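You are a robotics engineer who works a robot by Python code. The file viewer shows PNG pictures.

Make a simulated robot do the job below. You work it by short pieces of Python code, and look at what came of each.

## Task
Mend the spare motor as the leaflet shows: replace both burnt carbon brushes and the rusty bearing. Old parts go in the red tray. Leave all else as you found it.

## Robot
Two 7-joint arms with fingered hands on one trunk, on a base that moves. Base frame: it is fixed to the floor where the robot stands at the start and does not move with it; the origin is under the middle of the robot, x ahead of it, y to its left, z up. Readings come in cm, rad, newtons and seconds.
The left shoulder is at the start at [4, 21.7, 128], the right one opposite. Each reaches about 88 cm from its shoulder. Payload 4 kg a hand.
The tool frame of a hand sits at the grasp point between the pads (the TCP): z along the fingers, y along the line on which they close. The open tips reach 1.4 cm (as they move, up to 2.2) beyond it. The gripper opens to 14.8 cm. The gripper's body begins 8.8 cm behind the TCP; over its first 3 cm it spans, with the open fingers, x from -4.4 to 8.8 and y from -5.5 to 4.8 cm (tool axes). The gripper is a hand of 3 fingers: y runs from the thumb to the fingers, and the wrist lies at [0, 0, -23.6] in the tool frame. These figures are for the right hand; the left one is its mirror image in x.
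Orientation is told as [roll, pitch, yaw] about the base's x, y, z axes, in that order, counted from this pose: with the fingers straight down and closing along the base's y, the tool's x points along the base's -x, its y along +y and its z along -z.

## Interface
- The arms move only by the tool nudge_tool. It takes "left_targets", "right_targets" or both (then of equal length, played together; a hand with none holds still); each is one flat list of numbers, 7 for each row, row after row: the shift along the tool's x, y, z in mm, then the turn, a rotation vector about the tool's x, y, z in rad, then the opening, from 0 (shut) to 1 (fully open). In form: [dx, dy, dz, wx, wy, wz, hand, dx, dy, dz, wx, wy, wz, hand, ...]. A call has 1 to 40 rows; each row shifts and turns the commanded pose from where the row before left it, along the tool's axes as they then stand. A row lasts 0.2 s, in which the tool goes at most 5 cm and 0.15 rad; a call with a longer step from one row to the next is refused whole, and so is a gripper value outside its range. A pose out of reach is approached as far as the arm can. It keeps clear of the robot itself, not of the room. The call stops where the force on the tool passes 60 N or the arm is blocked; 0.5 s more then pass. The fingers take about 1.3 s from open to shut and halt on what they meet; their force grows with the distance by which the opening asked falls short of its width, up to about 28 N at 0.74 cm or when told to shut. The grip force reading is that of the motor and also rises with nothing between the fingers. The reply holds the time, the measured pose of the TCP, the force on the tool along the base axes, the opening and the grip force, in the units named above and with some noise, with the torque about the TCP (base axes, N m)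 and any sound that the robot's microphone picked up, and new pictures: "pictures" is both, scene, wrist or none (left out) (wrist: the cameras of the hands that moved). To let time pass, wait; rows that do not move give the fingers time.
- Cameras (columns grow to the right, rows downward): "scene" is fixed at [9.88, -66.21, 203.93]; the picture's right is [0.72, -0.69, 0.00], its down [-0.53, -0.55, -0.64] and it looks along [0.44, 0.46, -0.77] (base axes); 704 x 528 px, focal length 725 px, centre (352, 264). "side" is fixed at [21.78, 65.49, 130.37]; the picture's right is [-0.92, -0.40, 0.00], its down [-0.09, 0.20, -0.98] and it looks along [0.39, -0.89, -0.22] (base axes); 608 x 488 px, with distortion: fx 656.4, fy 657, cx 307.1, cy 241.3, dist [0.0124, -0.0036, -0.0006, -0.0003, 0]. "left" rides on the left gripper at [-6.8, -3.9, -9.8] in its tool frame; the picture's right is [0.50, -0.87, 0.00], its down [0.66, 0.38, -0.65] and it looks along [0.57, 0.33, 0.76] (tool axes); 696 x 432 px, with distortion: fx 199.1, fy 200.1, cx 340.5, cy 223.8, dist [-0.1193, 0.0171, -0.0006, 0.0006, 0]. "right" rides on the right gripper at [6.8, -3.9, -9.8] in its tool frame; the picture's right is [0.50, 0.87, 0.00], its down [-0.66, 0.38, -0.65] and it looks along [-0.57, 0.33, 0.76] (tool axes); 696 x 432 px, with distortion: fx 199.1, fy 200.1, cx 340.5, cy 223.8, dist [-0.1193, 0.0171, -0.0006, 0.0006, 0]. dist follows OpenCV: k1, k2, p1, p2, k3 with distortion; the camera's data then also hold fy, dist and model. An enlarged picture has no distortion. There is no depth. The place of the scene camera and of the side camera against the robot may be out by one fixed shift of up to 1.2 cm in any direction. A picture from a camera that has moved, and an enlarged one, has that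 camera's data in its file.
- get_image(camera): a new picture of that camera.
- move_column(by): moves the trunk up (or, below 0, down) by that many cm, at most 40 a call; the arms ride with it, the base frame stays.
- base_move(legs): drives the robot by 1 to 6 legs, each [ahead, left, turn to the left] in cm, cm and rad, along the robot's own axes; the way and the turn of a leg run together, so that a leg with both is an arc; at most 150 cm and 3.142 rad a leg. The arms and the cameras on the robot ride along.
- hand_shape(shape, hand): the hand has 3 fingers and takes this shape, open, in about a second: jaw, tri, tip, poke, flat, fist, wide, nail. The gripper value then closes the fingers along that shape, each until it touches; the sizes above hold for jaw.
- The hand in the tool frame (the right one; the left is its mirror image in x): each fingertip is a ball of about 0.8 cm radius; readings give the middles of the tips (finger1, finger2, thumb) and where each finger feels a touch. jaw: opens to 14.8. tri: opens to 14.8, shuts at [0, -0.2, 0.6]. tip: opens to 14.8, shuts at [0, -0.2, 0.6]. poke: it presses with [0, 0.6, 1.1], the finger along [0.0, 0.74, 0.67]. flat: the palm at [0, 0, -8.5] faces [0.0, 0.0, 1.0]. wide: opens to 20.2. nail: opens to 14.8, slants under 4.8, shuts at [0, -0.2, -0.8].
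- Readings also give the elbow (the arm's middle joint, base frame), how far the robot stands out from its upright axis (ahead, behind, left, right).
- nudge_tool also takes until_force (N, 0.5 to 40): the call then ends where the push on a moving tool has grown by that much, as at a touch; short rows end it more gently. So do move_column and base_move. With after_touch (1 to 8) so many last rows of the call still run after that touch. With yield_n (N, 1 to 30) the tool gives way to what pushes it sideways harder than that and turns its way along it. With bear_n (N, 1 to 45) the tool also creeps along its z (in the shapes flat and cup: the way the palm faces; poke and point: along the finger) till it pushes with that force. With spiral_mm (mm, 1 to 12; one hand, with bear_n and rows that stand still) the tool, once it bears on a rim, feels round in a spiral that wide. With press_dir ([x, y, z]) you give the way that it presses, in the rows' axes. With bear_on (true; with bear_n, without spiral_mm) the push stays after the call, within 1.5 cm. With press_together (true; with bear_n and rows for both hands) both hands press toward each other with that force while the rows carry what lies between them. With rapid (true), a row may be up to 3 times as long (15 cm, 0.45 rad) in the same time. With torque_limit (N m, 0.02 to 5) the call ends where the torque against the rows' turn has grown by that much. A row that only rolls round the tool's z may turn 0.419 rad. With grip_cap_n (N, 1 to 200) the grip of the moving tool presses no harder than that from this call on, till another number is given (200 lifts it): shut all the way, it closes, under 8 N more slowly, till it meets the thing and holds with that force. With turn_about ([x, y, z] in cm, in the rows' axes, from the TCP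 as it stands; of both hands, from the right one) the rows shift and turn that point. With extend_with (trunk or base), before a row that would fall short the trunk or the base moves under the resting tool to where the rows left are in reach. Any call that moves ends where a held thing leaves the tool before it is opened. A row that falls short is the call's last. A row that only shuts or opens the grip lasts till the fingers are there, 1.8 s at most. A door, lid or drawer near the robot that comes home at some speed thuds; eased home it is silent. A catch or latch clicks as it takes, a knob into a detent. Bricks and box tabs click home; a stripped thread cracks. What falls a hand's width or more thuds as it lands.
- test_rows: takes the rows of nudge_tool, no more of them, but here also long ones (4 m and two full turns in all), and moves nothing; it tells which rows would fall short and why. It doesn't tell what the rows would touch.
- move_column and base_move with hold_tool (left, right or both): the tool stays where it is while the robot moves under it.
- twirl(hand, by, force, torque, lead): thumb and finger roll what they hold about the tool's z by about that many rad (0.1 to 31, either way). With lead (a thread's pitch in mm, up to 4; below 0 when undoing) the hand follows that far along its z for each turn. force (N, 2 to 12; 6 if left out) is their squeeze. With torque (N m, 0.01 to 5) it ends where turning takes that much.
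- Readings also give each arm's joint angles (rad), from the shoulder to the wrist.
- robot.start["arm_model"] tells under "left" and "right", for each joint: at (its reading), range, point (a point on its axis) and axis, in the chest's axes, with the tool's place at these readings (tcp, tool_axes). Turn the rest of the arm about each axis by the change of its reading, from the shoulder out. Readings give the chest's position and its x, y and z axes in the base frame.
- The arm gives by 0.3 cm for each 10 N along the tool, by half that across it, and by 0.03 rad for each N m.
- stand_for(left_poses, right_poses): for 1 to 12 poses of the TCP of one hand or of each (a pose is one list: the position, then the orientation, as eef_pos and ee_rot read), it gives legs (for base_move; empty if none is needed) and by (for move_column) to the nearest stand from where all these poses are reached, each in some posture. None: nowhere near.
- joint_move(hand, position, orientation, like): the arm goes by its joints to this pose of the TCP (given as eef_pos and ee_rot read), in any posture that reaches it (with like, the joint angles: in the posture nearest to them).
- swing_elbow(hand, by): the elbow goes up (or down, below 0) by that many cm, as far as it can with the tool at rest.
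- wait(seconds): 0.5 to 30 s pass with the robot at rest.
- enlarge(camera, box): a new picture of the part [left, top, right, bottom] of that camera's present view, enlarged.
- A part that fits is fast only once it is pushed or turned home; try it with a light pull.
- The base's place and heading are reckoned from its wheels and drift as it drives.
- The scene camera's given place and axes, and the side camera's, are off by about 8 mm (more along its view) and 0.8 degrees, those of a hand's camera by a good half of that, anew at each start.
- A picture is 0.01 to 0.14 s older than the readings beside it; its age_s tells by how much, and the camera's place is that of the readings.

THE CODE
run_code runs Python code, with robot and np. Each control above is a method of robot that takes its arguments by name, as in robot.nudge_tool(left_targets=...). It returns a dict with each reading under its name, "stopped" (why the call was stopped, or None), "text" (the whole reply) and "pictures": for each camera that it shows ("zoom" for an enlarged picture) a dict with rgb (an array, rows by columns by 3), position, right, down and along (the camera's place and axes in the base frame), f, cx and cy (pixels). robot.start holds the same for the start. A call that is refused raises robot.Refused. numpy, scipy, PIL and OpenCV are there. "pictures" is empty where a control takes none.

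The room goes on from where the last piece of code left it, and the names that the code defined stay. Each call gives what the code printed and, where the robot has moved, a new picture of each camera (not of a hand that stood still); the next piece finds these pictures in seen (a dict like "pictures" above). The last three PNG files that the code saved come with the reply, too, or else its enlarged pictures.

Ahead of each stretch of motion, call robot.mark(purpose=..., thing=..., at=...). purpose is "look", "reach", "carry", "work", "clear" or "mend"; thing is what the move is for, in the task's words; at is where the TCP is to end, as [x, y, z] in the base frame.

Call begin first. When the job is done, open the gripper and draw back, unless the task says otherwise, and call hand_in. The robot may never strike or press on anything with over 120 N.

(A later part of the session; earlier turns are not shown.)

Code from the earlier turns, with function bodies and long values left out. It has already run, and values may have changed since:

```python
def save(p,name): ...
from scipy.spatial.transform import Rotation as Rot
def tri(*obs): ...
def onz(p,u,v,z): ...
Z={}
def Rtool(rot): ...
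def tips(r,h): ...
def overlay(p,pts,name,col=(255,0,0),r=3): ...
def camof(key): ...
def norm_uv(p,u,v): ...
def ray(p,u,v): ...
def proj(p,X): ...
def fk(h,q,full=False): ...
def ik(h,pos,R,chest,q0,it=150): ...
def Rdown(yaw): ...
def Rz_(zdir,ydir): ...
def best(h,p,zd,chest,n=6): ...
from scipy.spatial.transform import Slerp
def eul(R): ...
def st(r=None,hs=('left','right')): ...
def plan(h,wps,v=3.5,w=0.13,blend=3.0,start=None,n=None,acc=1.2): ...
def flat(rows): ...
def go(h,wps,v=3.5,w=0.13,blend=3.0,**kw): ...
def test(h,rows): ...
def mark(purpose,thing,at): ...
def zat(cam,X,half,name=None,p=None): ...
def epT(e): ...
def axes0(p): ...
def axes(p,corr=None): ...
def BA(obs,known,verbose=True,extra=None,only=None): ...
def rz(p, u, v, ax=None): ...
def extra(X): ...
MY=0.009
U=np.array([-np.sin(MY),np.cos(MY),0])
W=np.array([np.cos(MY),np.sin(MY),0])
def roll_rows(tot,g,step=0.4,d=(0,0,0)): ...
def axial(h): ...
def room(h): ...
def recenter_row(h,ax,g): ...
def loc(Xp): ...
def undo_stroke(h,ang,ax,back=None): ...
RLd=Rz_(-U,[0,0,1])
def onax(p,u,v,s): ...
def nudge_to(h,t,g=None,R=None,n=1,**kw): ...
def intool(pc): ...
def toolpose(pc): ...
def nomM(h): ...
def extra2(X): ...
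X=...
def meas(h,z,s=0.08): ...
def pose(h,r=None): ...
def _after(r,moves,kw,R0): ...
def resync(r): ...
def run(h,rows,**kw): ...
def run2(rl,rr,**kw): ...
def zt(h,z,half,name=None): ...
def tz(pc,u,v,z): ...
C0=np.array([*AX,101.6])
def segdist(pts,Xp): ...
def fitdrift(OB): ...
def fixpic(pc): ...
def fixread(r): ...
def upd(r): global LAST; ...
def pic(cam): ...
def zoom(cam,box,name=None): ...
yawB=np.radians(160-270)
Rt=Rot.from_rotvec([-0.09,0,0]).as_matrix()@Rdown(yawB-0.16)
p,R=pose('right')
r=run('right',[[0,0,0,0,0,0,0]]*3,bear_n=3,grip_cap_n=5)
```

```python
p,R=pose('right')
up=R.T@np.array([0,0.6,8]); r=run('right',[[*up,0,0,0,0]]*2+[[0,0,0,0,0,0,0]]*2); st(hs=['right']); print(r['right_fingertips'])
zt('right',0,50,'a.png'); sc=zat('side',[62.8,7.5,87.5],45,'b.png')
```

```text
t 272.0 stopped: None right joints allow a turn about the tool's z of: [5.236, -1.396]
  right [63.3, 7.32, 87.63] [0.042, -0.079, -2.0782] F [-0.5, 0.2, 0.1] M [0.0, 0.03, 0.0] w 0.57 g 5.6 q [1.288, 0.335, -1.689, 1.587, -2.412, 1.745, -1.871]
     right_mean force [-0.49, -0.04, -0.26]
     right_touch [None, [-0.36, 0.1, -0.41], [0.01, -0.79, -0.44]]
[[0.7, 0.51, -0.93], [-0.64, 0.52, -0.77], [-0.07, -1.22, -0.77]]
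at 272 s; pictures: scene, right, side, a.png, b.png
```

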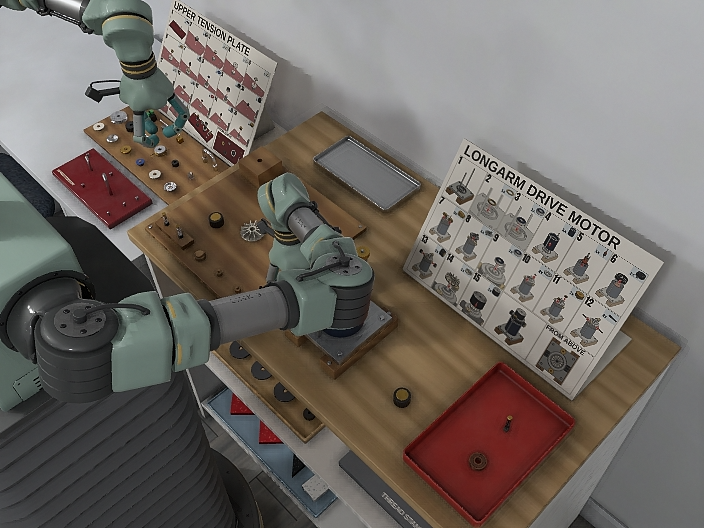

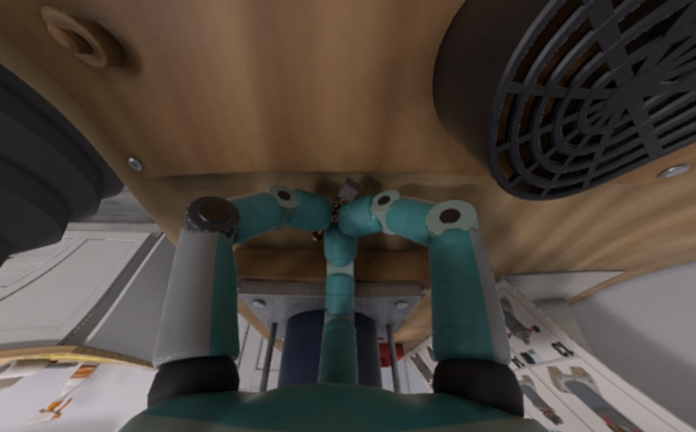

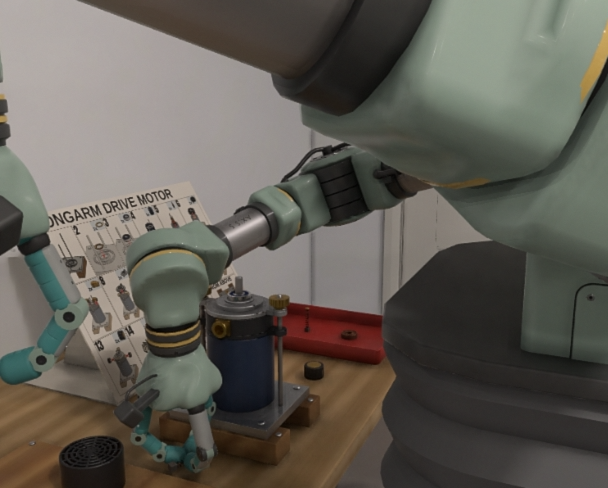

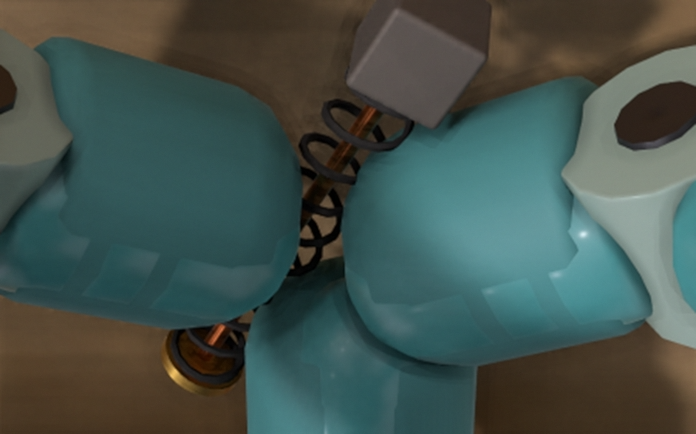

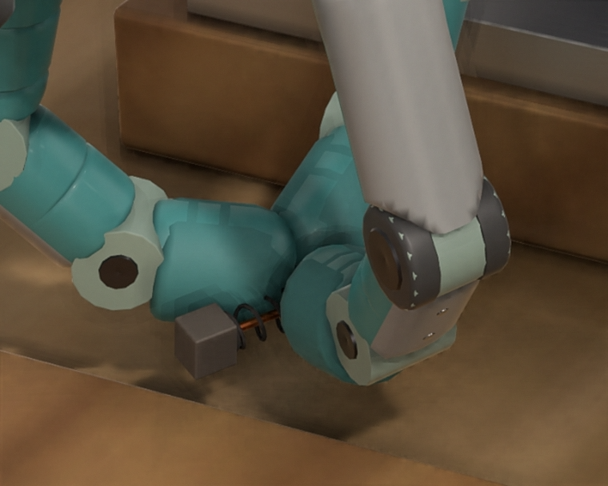

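```python
p,R=pose('right'); Rt=Rdown(-2.618); TR3=np.array([56.8,-38.5])
rr=plan('right',[([63.2,8.8,96],None,None),([62.5,8.5,113],Rdown(-2.2),None),([60,-20,112],None,None),([*TR3,99],Rt,None),([*TR3,87.5],Rt,None)],blend=5,v=3.5)
t=robot.test_rows(right_targets=flat(rr)); print(t['text'],len(rr))
if 'every row' in t['text']:
    mark('carry','burnt left brush to the red tray',[*TR3,87.5])
    r=run('right',rr); st(hs=['right'])
    zt('right',0,120,'a.png')
```

```text
every row is in reach
right fingertips at the last pose, as now bent (base frame): [[57.3, -39.0, 88.4], [56.2, -39.6, 88.3], [55.8, -37.8, 88.3]] 27
t 278.7 stopped: None right joints allow a turn about the tool's z of: [5.411, -0.698]
  right [56.59, -38.74, 87.61] [0.0, 0.0, -2.6202] F [0.4, 0.1, -0.6] M [0.02, -0.01, 0.01] w 0.55 g 5.0 q [1.236, 1.281, -1.688, 1.475, -2.005, 1.323, -2.246]
     right_touch [None, [-0.36, -0.02, -0.35], [-0.01, -0.67, -0.3]]
at 279 s; pictures: scene, right, side, a.png
```

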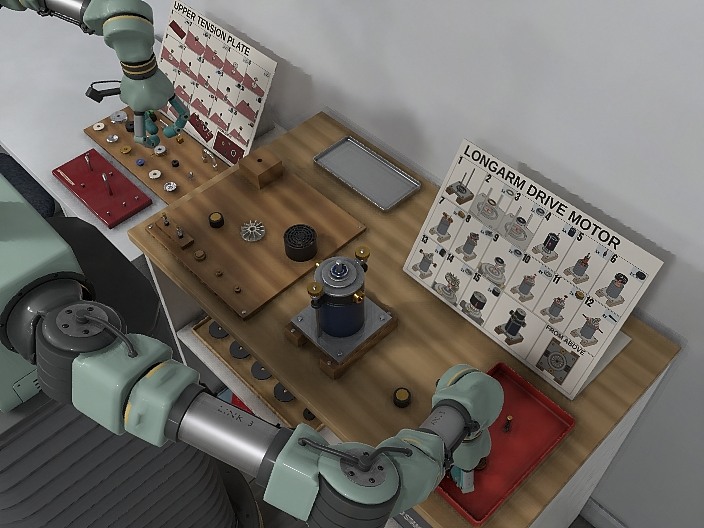

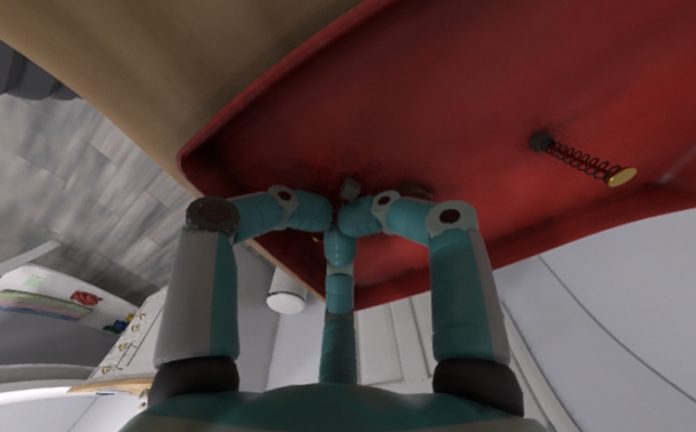

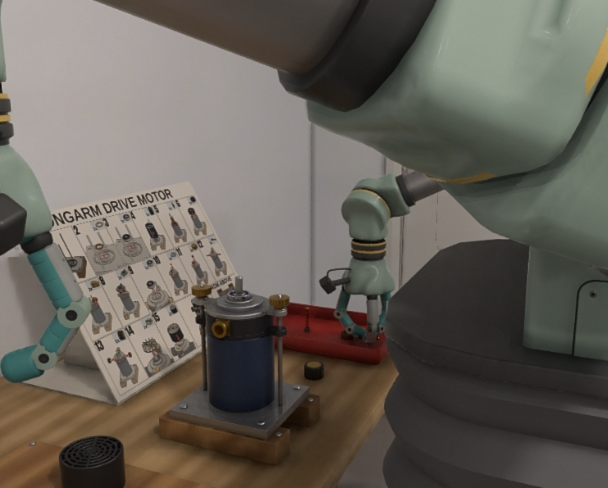

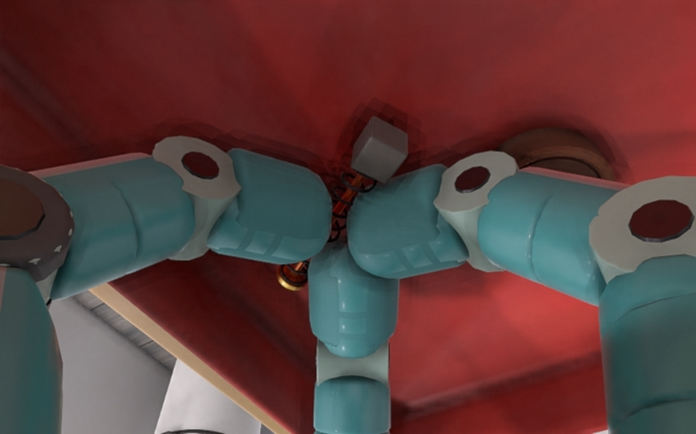

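```python
r=run('right',[[0,0,2.5,0,0,0,0]]*2,until_force=2)
mark('clear','burnt left brush',[58,-26,108])
r=run('right',[[0,0,0,0,0,0,0.13]])
BL=np.array([53.52,39.75]); BR=np.array([53.57,34.75]); Rp=Rdown(np.pi+MY)
mark('reach','new left brush',[*BL,94])
p,R=pose('right')
rr=plan('right',[([p[0],p[1],96],None,0.13),([57,-27,110],Rp,0.11)],blend=5)
rl=plan('left',[([*BL,101],Rp,0.11),([*BL,93.6],Rp,0.11)],blend=5,n=max(len(rr),9))
t=robot.test_rows(left_targets=flat(rl)); print(t['text'],len(rl),len(rr))
if 'every row' in t['text']:
    r=run2(rl,rr); st(); print(r['left_elbow'])
    Z['l_nl']=zt('left',3,40,'a.png'); print(pose('left')[0]); zoom('scene',[400,355,580,525],'b.png'); Z['sc_nl']=zoom('scene',[145,200,205,250],'c.png')
```

```text
every row is in reach
left fingertips at the last pose, as now bent (base frame): [[52.1, 38.5, 94.6], [54.9, 38.6, 94.5], [53.5, 41.1, 94.5]] 9 9
t 283.1 stopped: None left joints allow a turn about the tool's z of: [5.585, -1.222] right joints allow a turn about the tool's z of: [5.061, -1.396]
  left [53.54, 39.57, 93.69] [0.001, -0.001, -3.1362] F [-0.3, 0.2, -1.1] M [0.0, -0.03, -0.04] w 1.73 g 0.0 q [1.674, 0.881, -2.119, 2.162, -2.171, 1.353, 2.505]
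  right [56.97, -26.89, 109.96] [0.0, 0.002, -3.1332] F [-0.2, 0.3, -0.6] M [0.0, 0.01, 0.01] w 1.6 g 0.2 q [1.67, 1.264, -1.518, 1.887, -2.215, 2.096, -1.667]
[43.63, 62.74, 129.49]
[53.47 39.63 93.63]
at 283 s; pictures: scene, right, left, side, a.png, b.png, c.png
```

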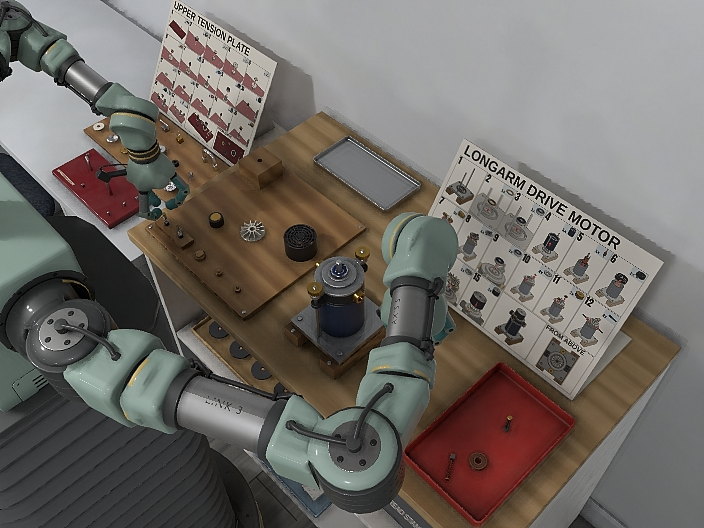

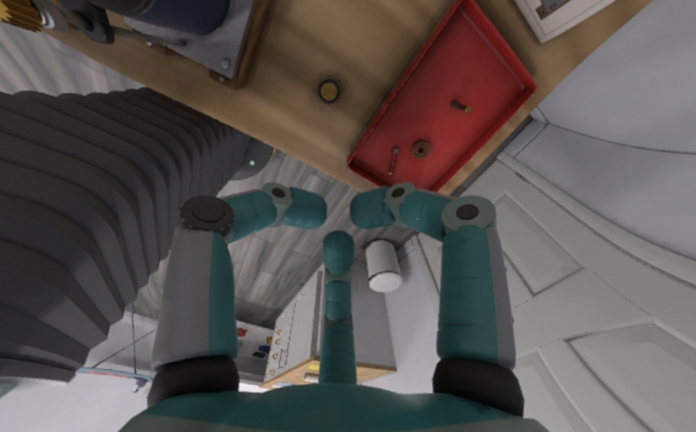

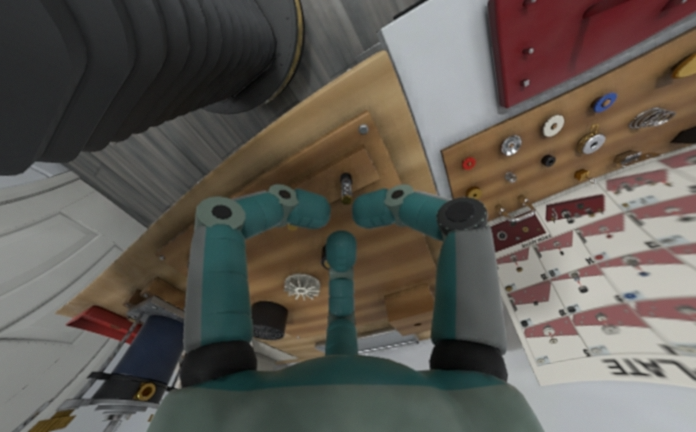

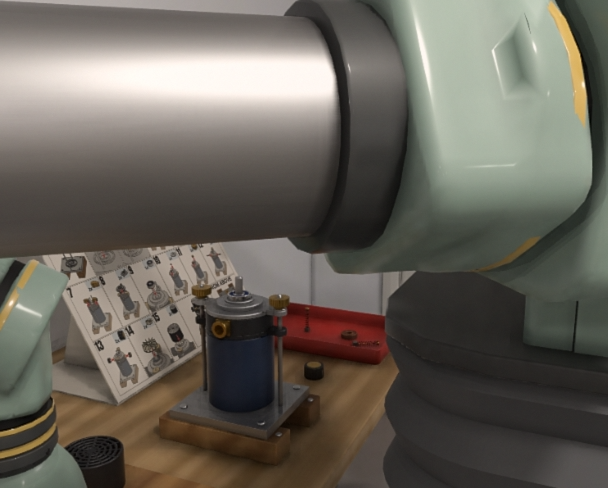

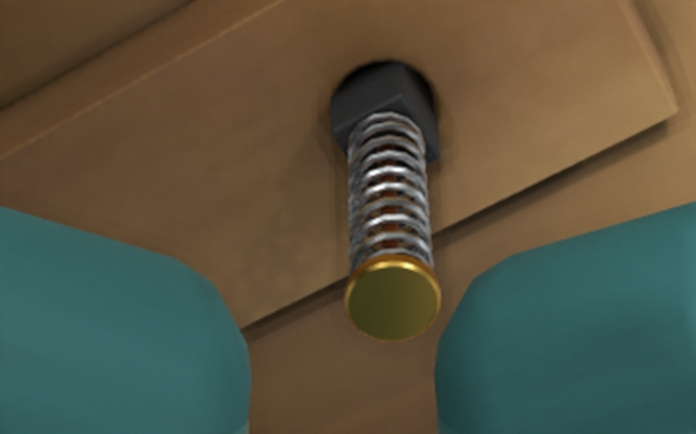

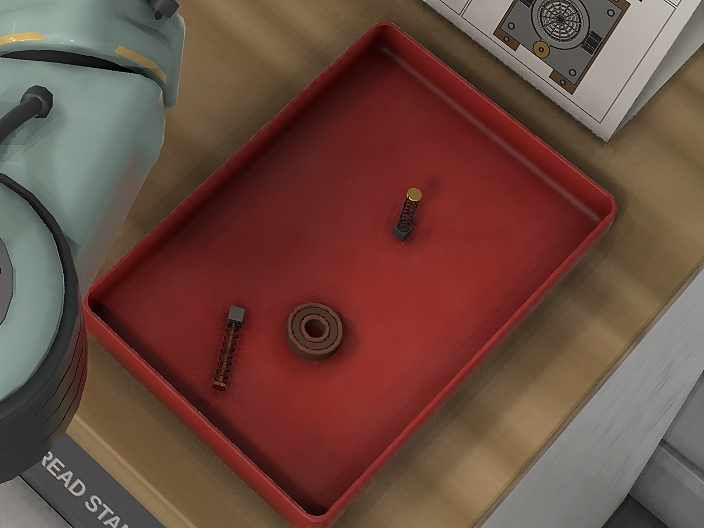

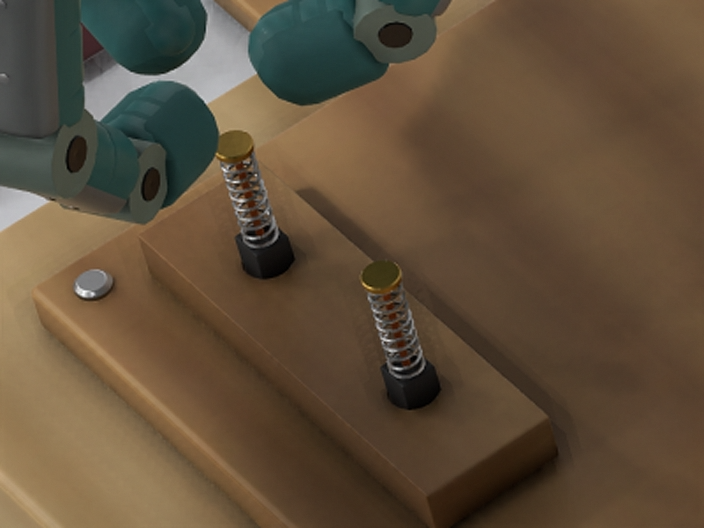

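```python
a=Z['l_nl']; p,R=pose('left')
e=tz(a,393,303,p[2]-91.9); print(e,p+R@e, tri((a,393,303),(Z['sc_nl'],234,144)))
for z in (89.0,89.2):
    c0,c1,c2=[onz(a,*uv,z) for uv in ((401,94),(334,131),(440,155))]; print(c0,c1-c0,c2-c0,np.degrees(np.arctan2(*(c1-c0)[[1,0]])),np.degrees(np.arctan2(*(c2-c0)[[1,0]])))
```

```text
[ 0.22 -0.33  1.73] [53.69 39.95 91.9 ] (array([53.67, 39.91, 91.75]), [0.09, 0.09])
[53.38 40.29 89.  ] [ 0.02 -0.75  0.  ] [0.75 0.02 0.  ] -88.47247455778738 1.5275254422131659
[53.28 40.33 89.2 ] [ 0.03 -0.73  0.  ] [0.75 0.02 0.  ] -87.6467031338916 1.5275254422131659
at 283 s; pictures: none, as the robot has not moved
```

```python
e=tz(a,393,303,p[2]-91.85); tg=p+R@e; tg[2]=90.55
mark('reach','new left brush',tg)
r=go('left',[([tg[0],tg[1],92.6],Rdown(np.pi+0.02),0.1),(tg,None,0.1)],v=1.3,blend=0.5); st(hs=['left']); print(r['left_fingertips'])
a=Z['l_nl2']=zt('left',-0.5,40,'a.png'); print(pose('left')[0],proj(intool(a),[[0,0,-1.3],[0,0,1.4]]))
```

```text
t 284.4 stopped: None left joints allow a turn about the tool's z of: [5.76, -1.047]
  left [53.8, 39.96, 90.6] [-0.006, 0.001, -3.1222] F [0.0, 0.0, 0.1] M [0.03, -0.01, 0.0] w 1.45 g 0.0 q [1.597, 0.869, -2.126, 2.115, -2.229, 1.314, 2.532]
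[[-1.24, 0.84, -0.84], [1.27, 0.71, -0.71], [0.0, -1.51, -0.82]]
[53.71 39.95 90.56] [[347.24 291.13]
 [344.94  68.01]]
at 284 s; pictures: scene, left, side, a.png
```

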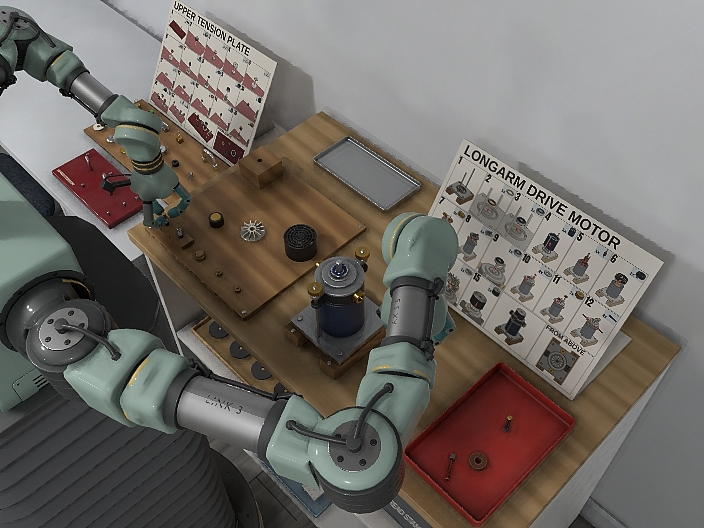

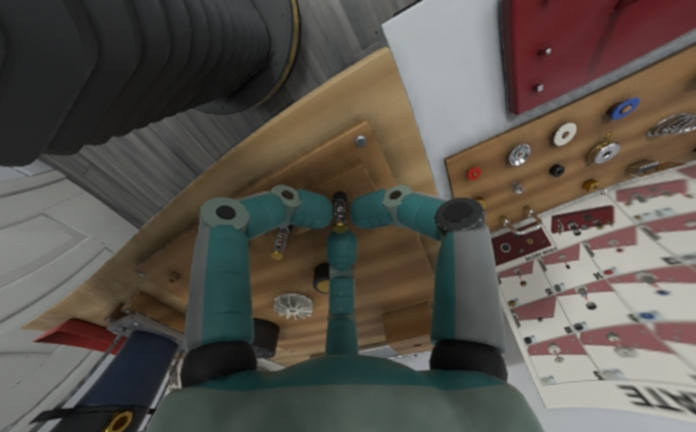

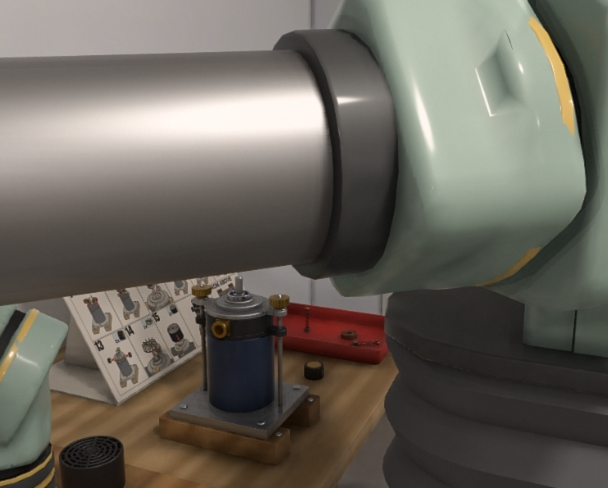

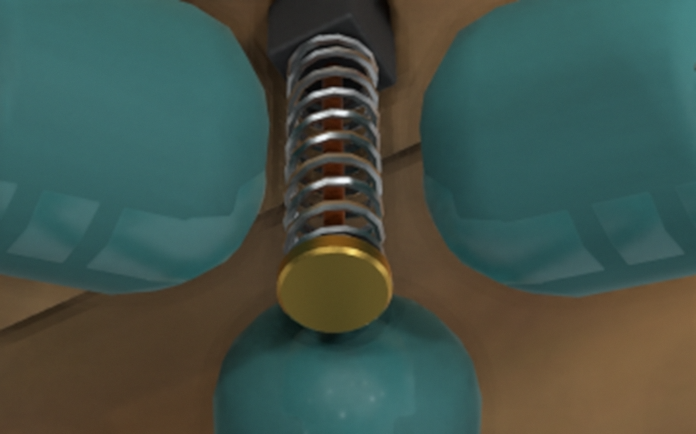

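```python
r=run('left',[[-0.4,0.7,0,0,0,0,0.1],[0,0,0,0,0,0,0.022],[0,0,0,0,0,0,0.022],[0,0,0,0,0,0,0.022]],grip_cap_n=10); st(hs=['left']); print(r['left_fingertips'])
zt('left',-0.5,40,'b.png')
if r.get('left_touch') and all(r['left_touch']):
    mark('carry','new left brush to its holder',C0+10*U)
    r=run('left',[[0,0,-4,0,0,0,0.022]]+[[0,0,-8,0,0,0,0.022]]*2,until_force=5); st(hs=['left']); print(r['left_fingertips'])
    a=Z['l_nl3']=zt('left',0.8,45,'a.png'); Z['sc_nl3']=zoom('scene',[145,195,205,245],'c.png'); print(pose('left')[0],proj(intool(a),[[0,0,-1.3],[0,0,1.4],[0,0,3.3]]))
```

```text
t 285.9 stopped: None left joints allow a turn about the tool's z of: [5.76, -1.047]
  left [53.67, 40.02, 90.66] [-0.006, 0.001, -3.1222] F [0.8, 0.3, -0.3] M [-0.02, 0.03, 0.03] w 0.53 g 7.6 q [1.595, 0.869, -2.124, 2.117, -2.231, 1.314, 2.536]
     left_mean force [-0.1, 0.02, -0.2]
     left_touch [[-0.28, 0.35, -0.75], [0.3, 0.15, -0.89], [0.0, -0.46, -0.96]]
[[-0.85, 0.51, -0.92], [0.82, 0.42, -1.01], [-0.05, -0.83, -0.9]]
t 287.3 stopped: None left joints allow a turn about the tool's z of: [5.76, -1.222]
  left [53.82, 39.83, 92.54] [-0.006, 0.001, -3.1222] F [0.4, -0.6, 0.8] M [0.01, 0.02, -0.02] w 0.53 g 8.4 q [1.637, 0.88, -2.11, 2.143, -2.203, 1.351, 2.517]
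     left_touch [[-0.38, 0.37, -0.83], [0.34, 0.25, -0.9], [0.03, -0.45, -0.95]]
[[-0.85, 0.51, -0.92], [0.82, 0.42, -1.01], [-0.05, -0.83, -0.9]]
[53.7  39.89 92.55] [[347.87 379.43]
 [345.84 181.86]
 [344.73  74.55]]
at 287 s; pictures: scene, left, side, b.png, a.png, c.png
```

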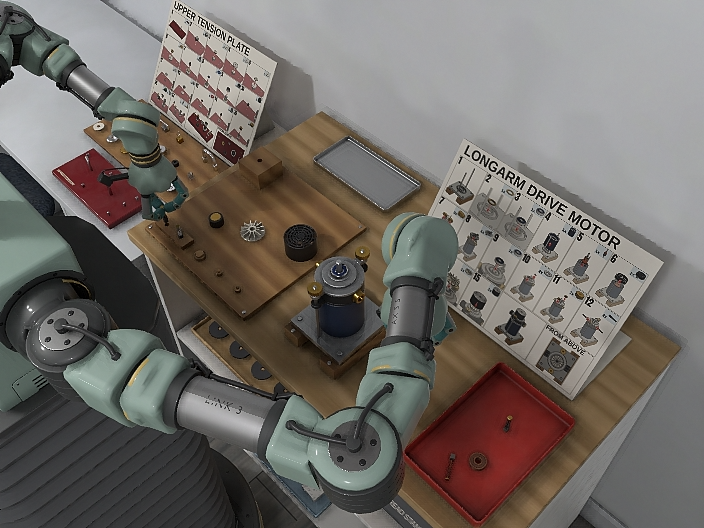

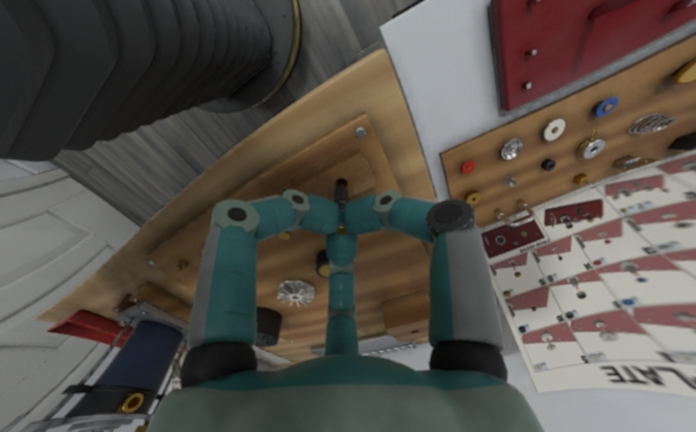

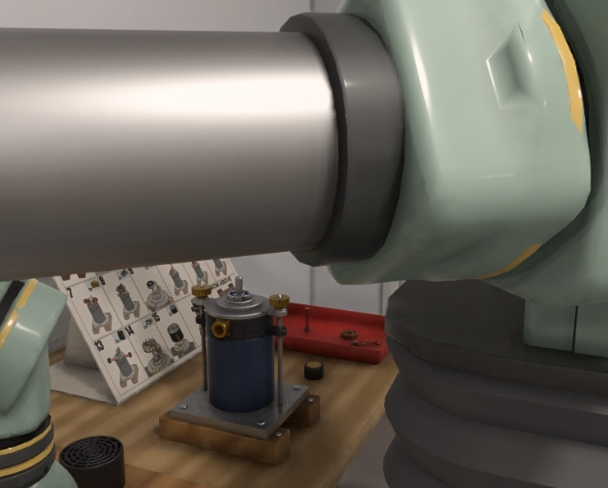

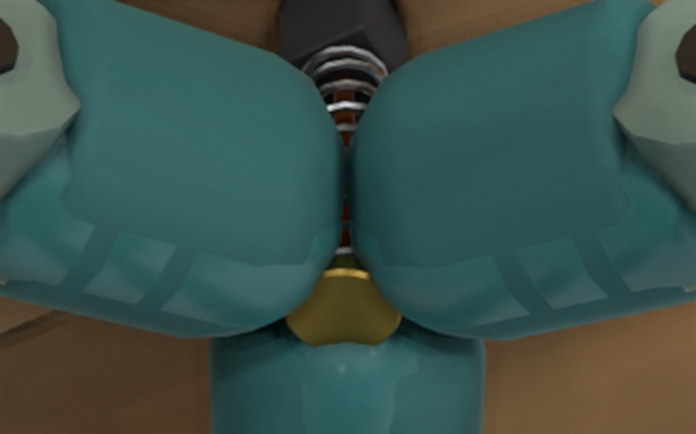

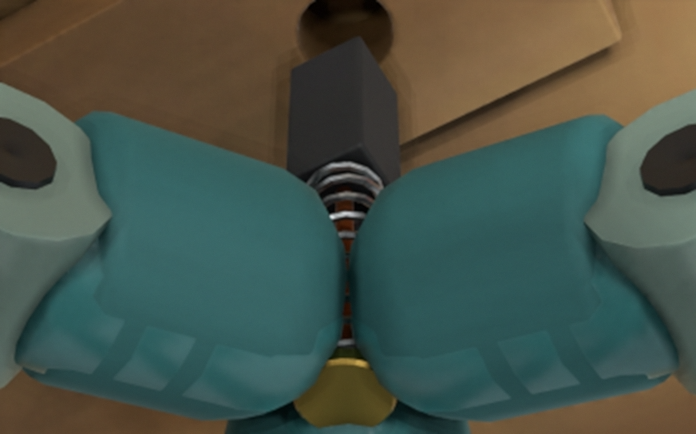

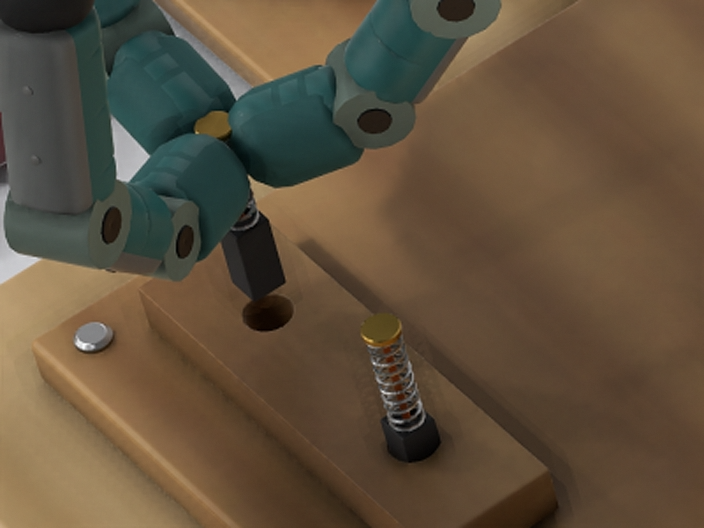

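```python
p,R=pose('left')
rl=plan('left',[([p[0]+.3,p[1]-.3,97.5],None,None),([61,22,101.8],Slerp([0,1],Rot.from_matrix(np.array([R,RLd])))([0.85])[0].as_matrix(),None),(C0+13*U+0.05*W,RLd,None),(C0+9.7*U+0.05*W,RLd,None)],blend=3,v=3.2)
t=robot.test_rows(left_targets=flat(rl)); print(t['text'],len(rl))
if 'every row' in t['text']:
    r=run('left',rl); st(hs=['left']); print(r['left_fingertips'],r['left_elbow'])
    a=Z['l_i1']=zt('left',3.3,45,'a.png'); print(loc(pose('left')[0]),proj(intool(a),[[0,0,-1.3],[0,0,1.4],[0,0,3.3]]))
    b=Z['si_i1']=zat('side',C0+6.5*U,35,'b.png'); c=Z['sc_i1']=zat('scene',C0+6.5*U,30,'c.png')
```

```text
every row is in reach
left fingertips at the last pose, as now bent (base frame): [[61.8, 5.2, 102.3], [63.4, 5.3, 102.3], [62.6, 5.2, 100.9]] 19
t 291.7 stopped: None left joints allow a turn about the tool's z of: [4.538, -3.142]
  left [62.63, 4.56, 101.91] [1.578, 0.002, -3.1302] F [-0.2, -0.6, 0.1] M [0.03, 0.01, 0.0] w 0.53 g 7.9 q [0.833, 0.445, -1.244, 1.506, -0.698, 0.688, 1.237]
     left_touch [[-0.3, 0.18, -0.91], [0.31, 0.2, -0.86], [0.04, -0.38, -0.93]]
[[-0.85, 0.51, -0.92], [0.82, 0.42, -1.01], [-0.05, -0.83, -0.9]] [44.59, 49.16, 106.03]
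[0.13 9.71 0.26] [[347.9  524.69]
 [345.88 328.3 ]
 [344.78 221.63]]
at 292 s; pictures: scene, left, side, a.png, b.png, c.png
```

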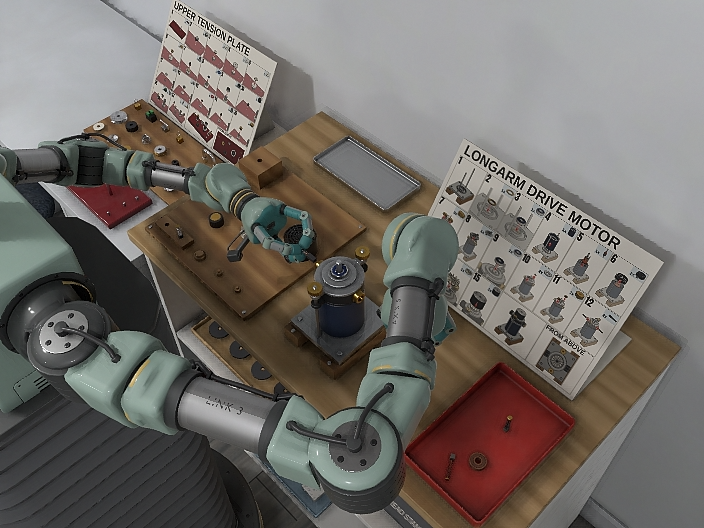

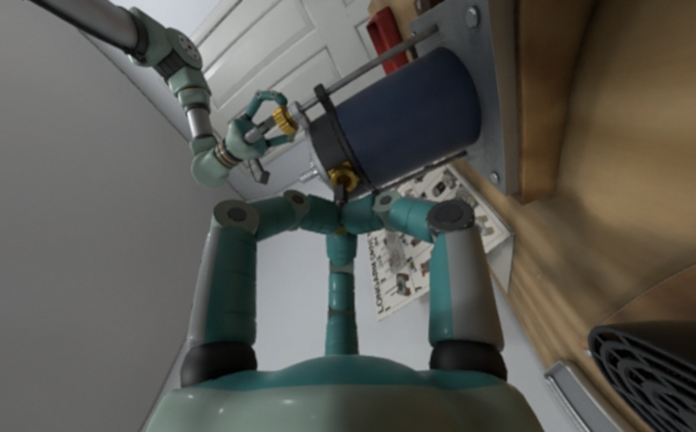

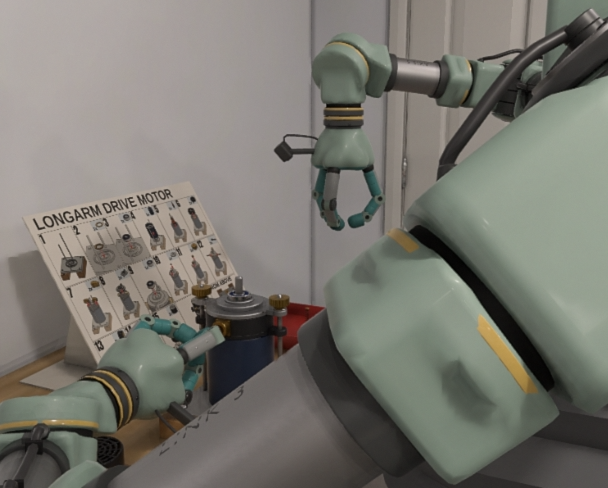

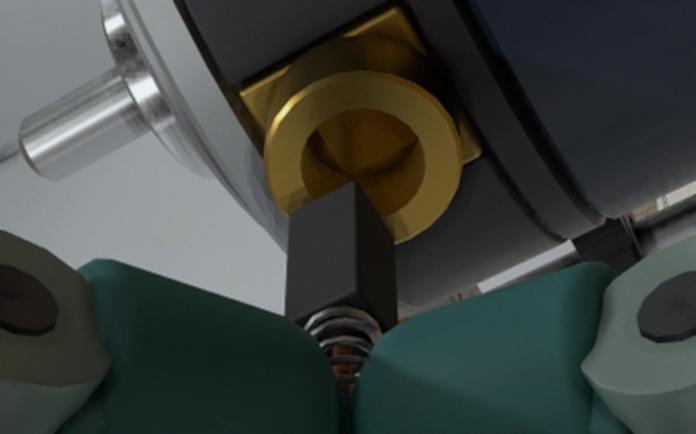

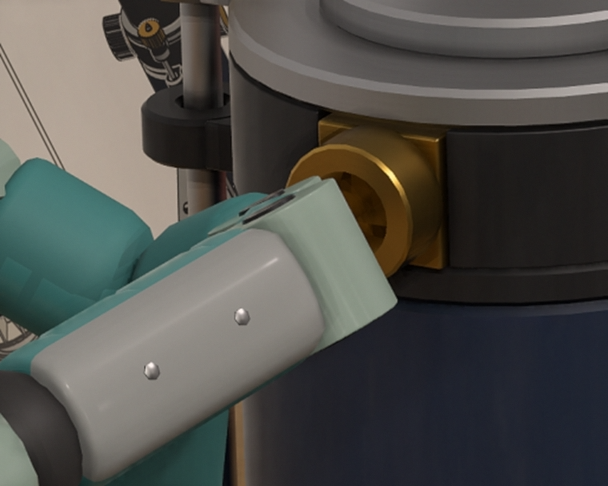

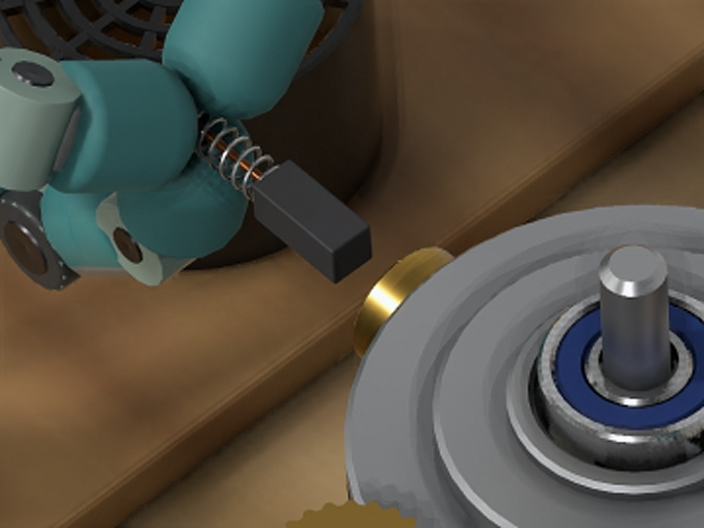

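```python
a,c=Z['l_i1'],Z['sc_i1']
cs=[tri((a,355,181),(c,335,282)),tri((a,289,216),(c,334,251)),tri((a,394,235),(c,371,258))]
for q in cs: print(loc(q[0]),q[1])
tip=(cs[1][0]+cs[2][0])/2; H=onax(a,364,159,5.33); print('tip',loc(tip),'holder',loc(H),'world holder',loc(X['holL']))
p,R=pose('left'); print(R.T@(tip-p),R.T@(H-p))
print('scene tip on axial plane',loc(onax(c,352.5,254.5,loc(tip)[1])))
print('holder by side+left',loc(tri((a,364,159),(Z['si_h'],291,253))[0]))
```

```text
[-0.32  6.48 -0.11] [0.08, 0.08]
[-0.3   6.47  0.65] [0.09, 0.09]
[ 0.42  6.48 -0.15] [0.08, 0.08]
tip [0.06 6.47 0.25] holder [0.13 5.33 0.05] world holder [ 0.    5.32 -0.01]
[-0.08 -0.03  3.24] [-0.01 -0.25  4.38]
scene tip on axial plane [0.03 6.47 0.14]
holder by side+left [0.04 5.37 0.02]
at 292 s; pictures: none, as the robot has not moved
```

```python
mark('work','new left brush: slide into its holder',C0+5.5*U)
r=run('left',[[0.15,-0.95,4.5,0,0,0,0.022]]*2); st(hs=['left'])
a=Z['l_i2']=zt('left',3.3,45,'a.png'); print(loc(pose('left')[0])); c=Z['sc_i2']=zat('scene',C0+6.5*U,30,'c.png')
```

```text
t 292.9 stopped: None left joints allow a turn about the tool's z of: [4.538, -3.142]
  left [62.65, 3.75, 101.69] [1.578, 0.002, -3.1302] F [-0.2, 0.2, 0.9] M [0.03, -0.01, 0.02] w 0.53 g 7.7 q [0.834, 0.424, -1.25, 1.491, -0.7, 0.679, 1.239]
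     left_touch [[-0.27, 0.21, -0.87], [0.32, 0.15, -0.87], [0.01, -0.42, -0.92]]
[0.18 8.85 0.09]
at 293 s; pictures: scene, left, side, a.png, c.png
```

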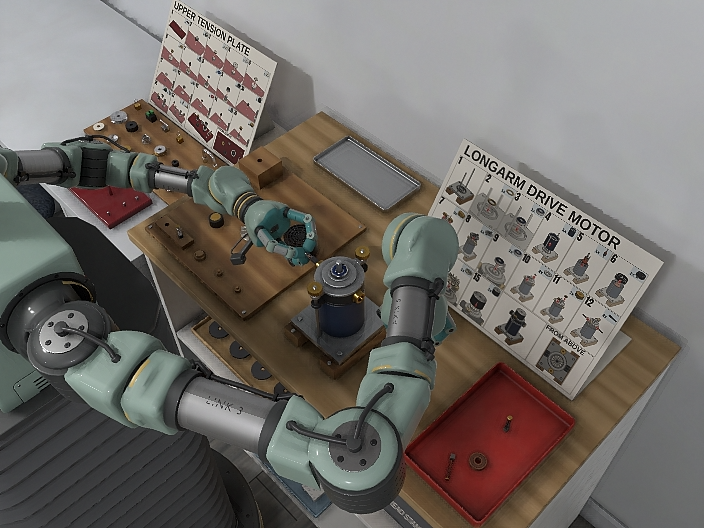

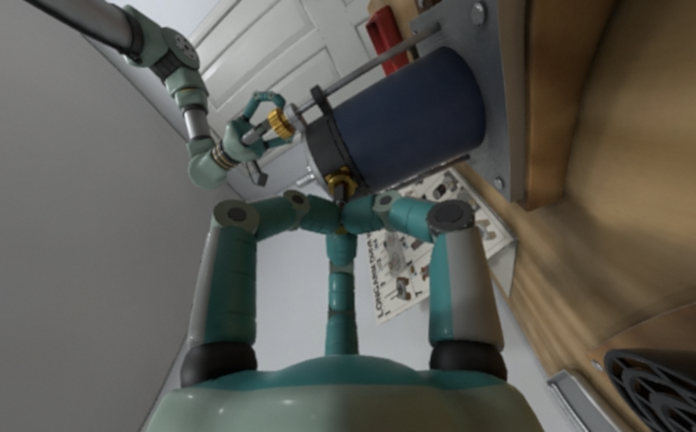

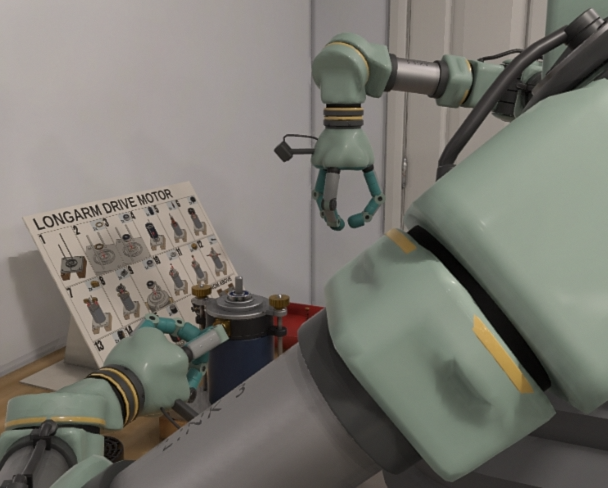

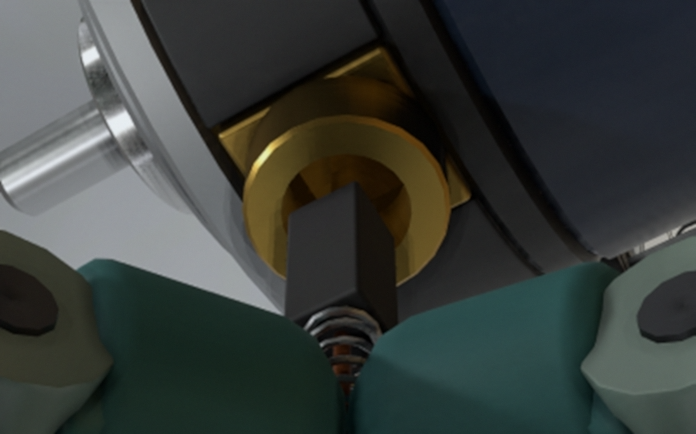

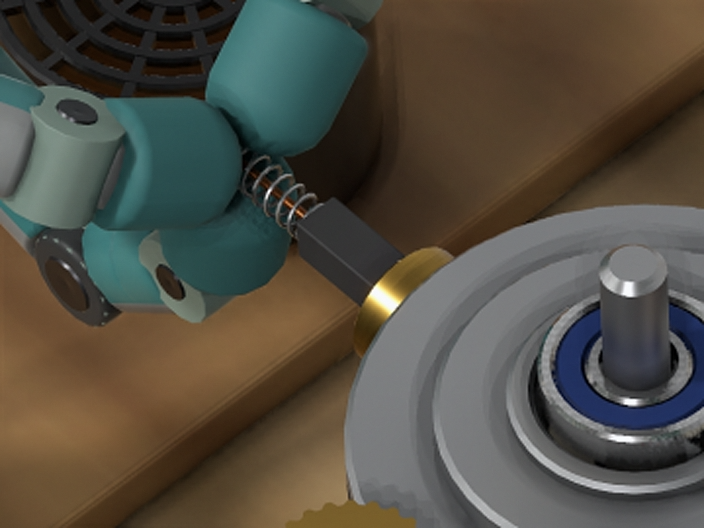

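```python
r=run('left',[[0.3,-0.6,0.5,0,0,0,0.022]]+[[0,0,2,0,0,0,0.022]]*8,until_force=2); st(hs=['left'])
a=Z['l_i3']=zt('left',1.5,45,'a.png'); print(loc(pose('left')[0])); c=zat('scene',C0+6.5*U,30,'c.png')
```

```text
t 295.2 stopped: None left joints allow a turn about the tool's z of: [4.538, -3.142]
  left [62.71, 2.18, 101.5] [1.578, 0.002, -3.1302] F [-0.6, -0.4, 0.2] M [-0.02, 0.01, 0.01] w 0.53 g 8.4 q [0.841, 0.389, -1.258, 1.471, -0.7, 0.658, 1.248]
     left_touch [[-0.25, 0.33, -0.96], [0.3, 0.12, -0.9], [0.02, -0.41, -0.86]]
[ 0.19  7.25 -0.01]
at 295 s; pictures: scene, left, side, a.png, c.png
```

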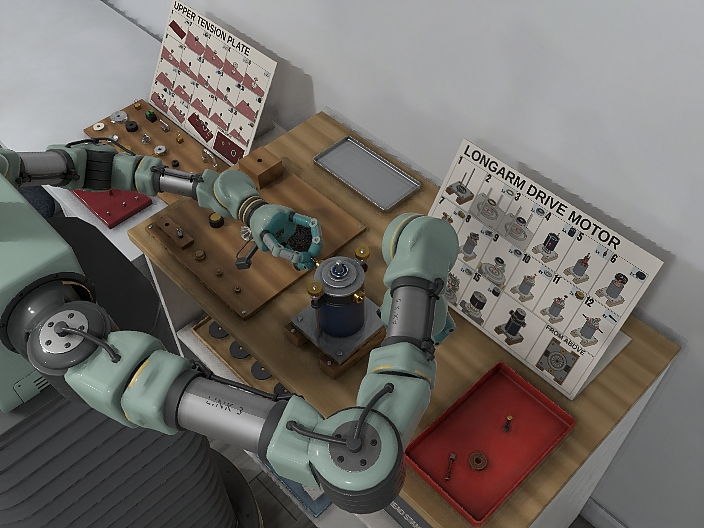

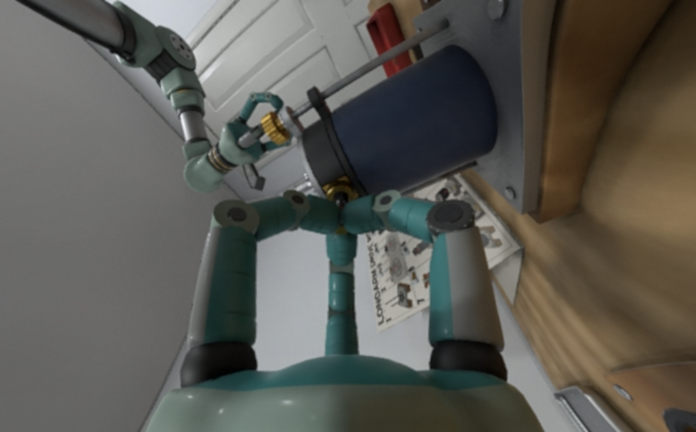

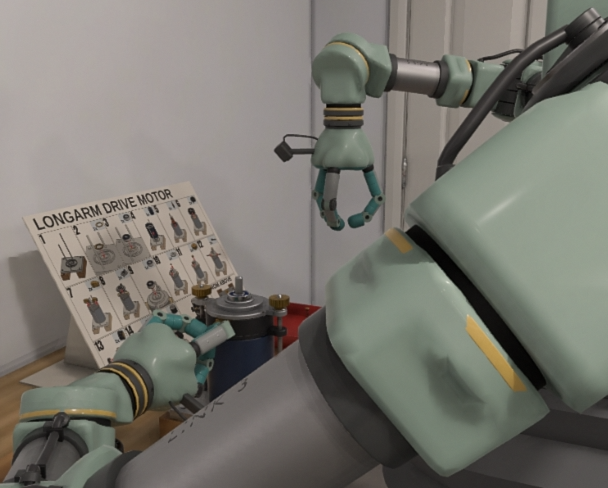

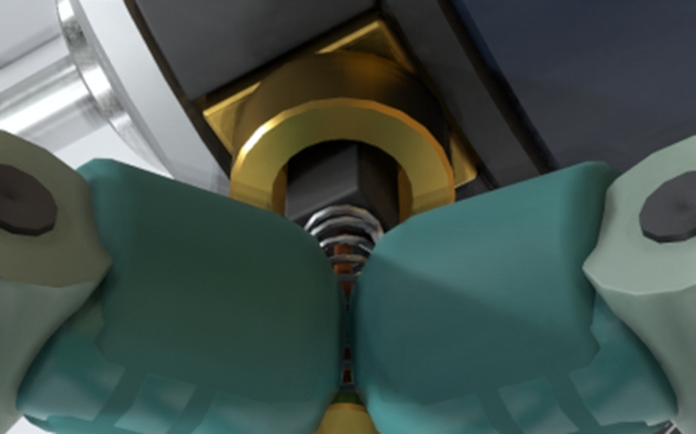

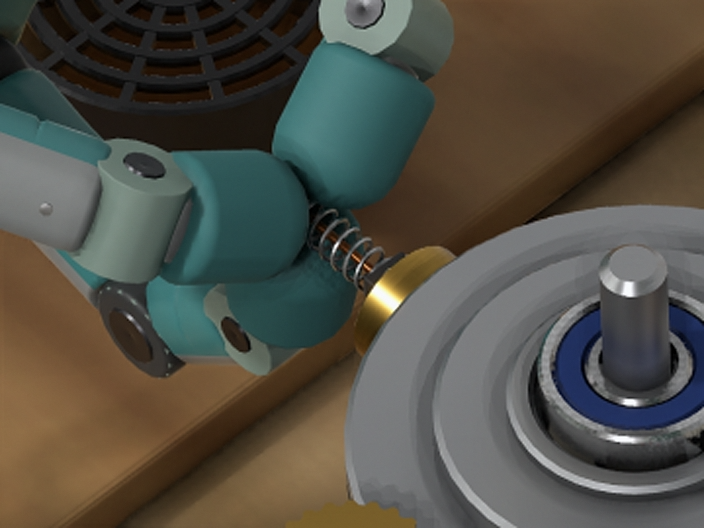

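```python
r=run('left',[[0,0,3,0,0,0,0.022]]*4+[[0,0,2,0,0,0,0.022]]*3,until_force=2); st(hs=['left']); print(loc(pose('left')[0]))
mark('clear','new left brush',C0+10*U)
r=run('left',[[0,0,0,0,0,0,0.11],[0,0,-8,0,0,0,0.11],[0,0,-15,0,0,0,0.11],[0,0,-15,0,0,0,0.11]]); st(hs=['left']); print(loc(pose('left')[0]))
a=Z['l_i4']=zt('left',3.3,45,'a.png'); c=Z['sc_i4']=zat('scene',C0+6.5*U,30,'c.png')
```

```text
t 297.1 stopped: None left joints allow a turn about the tool's z of: [4.538, -3.142]
  left [62.76, 0.38, 101.66] [1.573, 0.002, -3.1332] F [-0.4, 0.2, -0.4] M [-0.02, 0.0, 0.01] w 0.52 g 7.6 q [0.85, 0.349, -1.271, 1.45, -0.702, 0.634, 1.26]
     left_touch [[-0.36, 0.33, -0.98], [0.27, 0.29, -0.91], [0.0, -0.39, -0.98]]
[0.22 5.47 0.02]
t 299.2 stopped: None left joints allow a turn about the tool's z of: [4.538, -3.142]
  left [62.69, 4.07, 101.65] [1.577, 0.002, -3.1332] F [-0.1, -0.2, -0.4] M [-0.05, -0.01, 0.0] w 1.59 g 0.1 q [0.836, 0.435, -1.251, 1.496, -0.691, 0.682, 1.232]
[0.24 9.26 0.02]
at 299 s; pictures: scene, left, side, a.png, c.png
```

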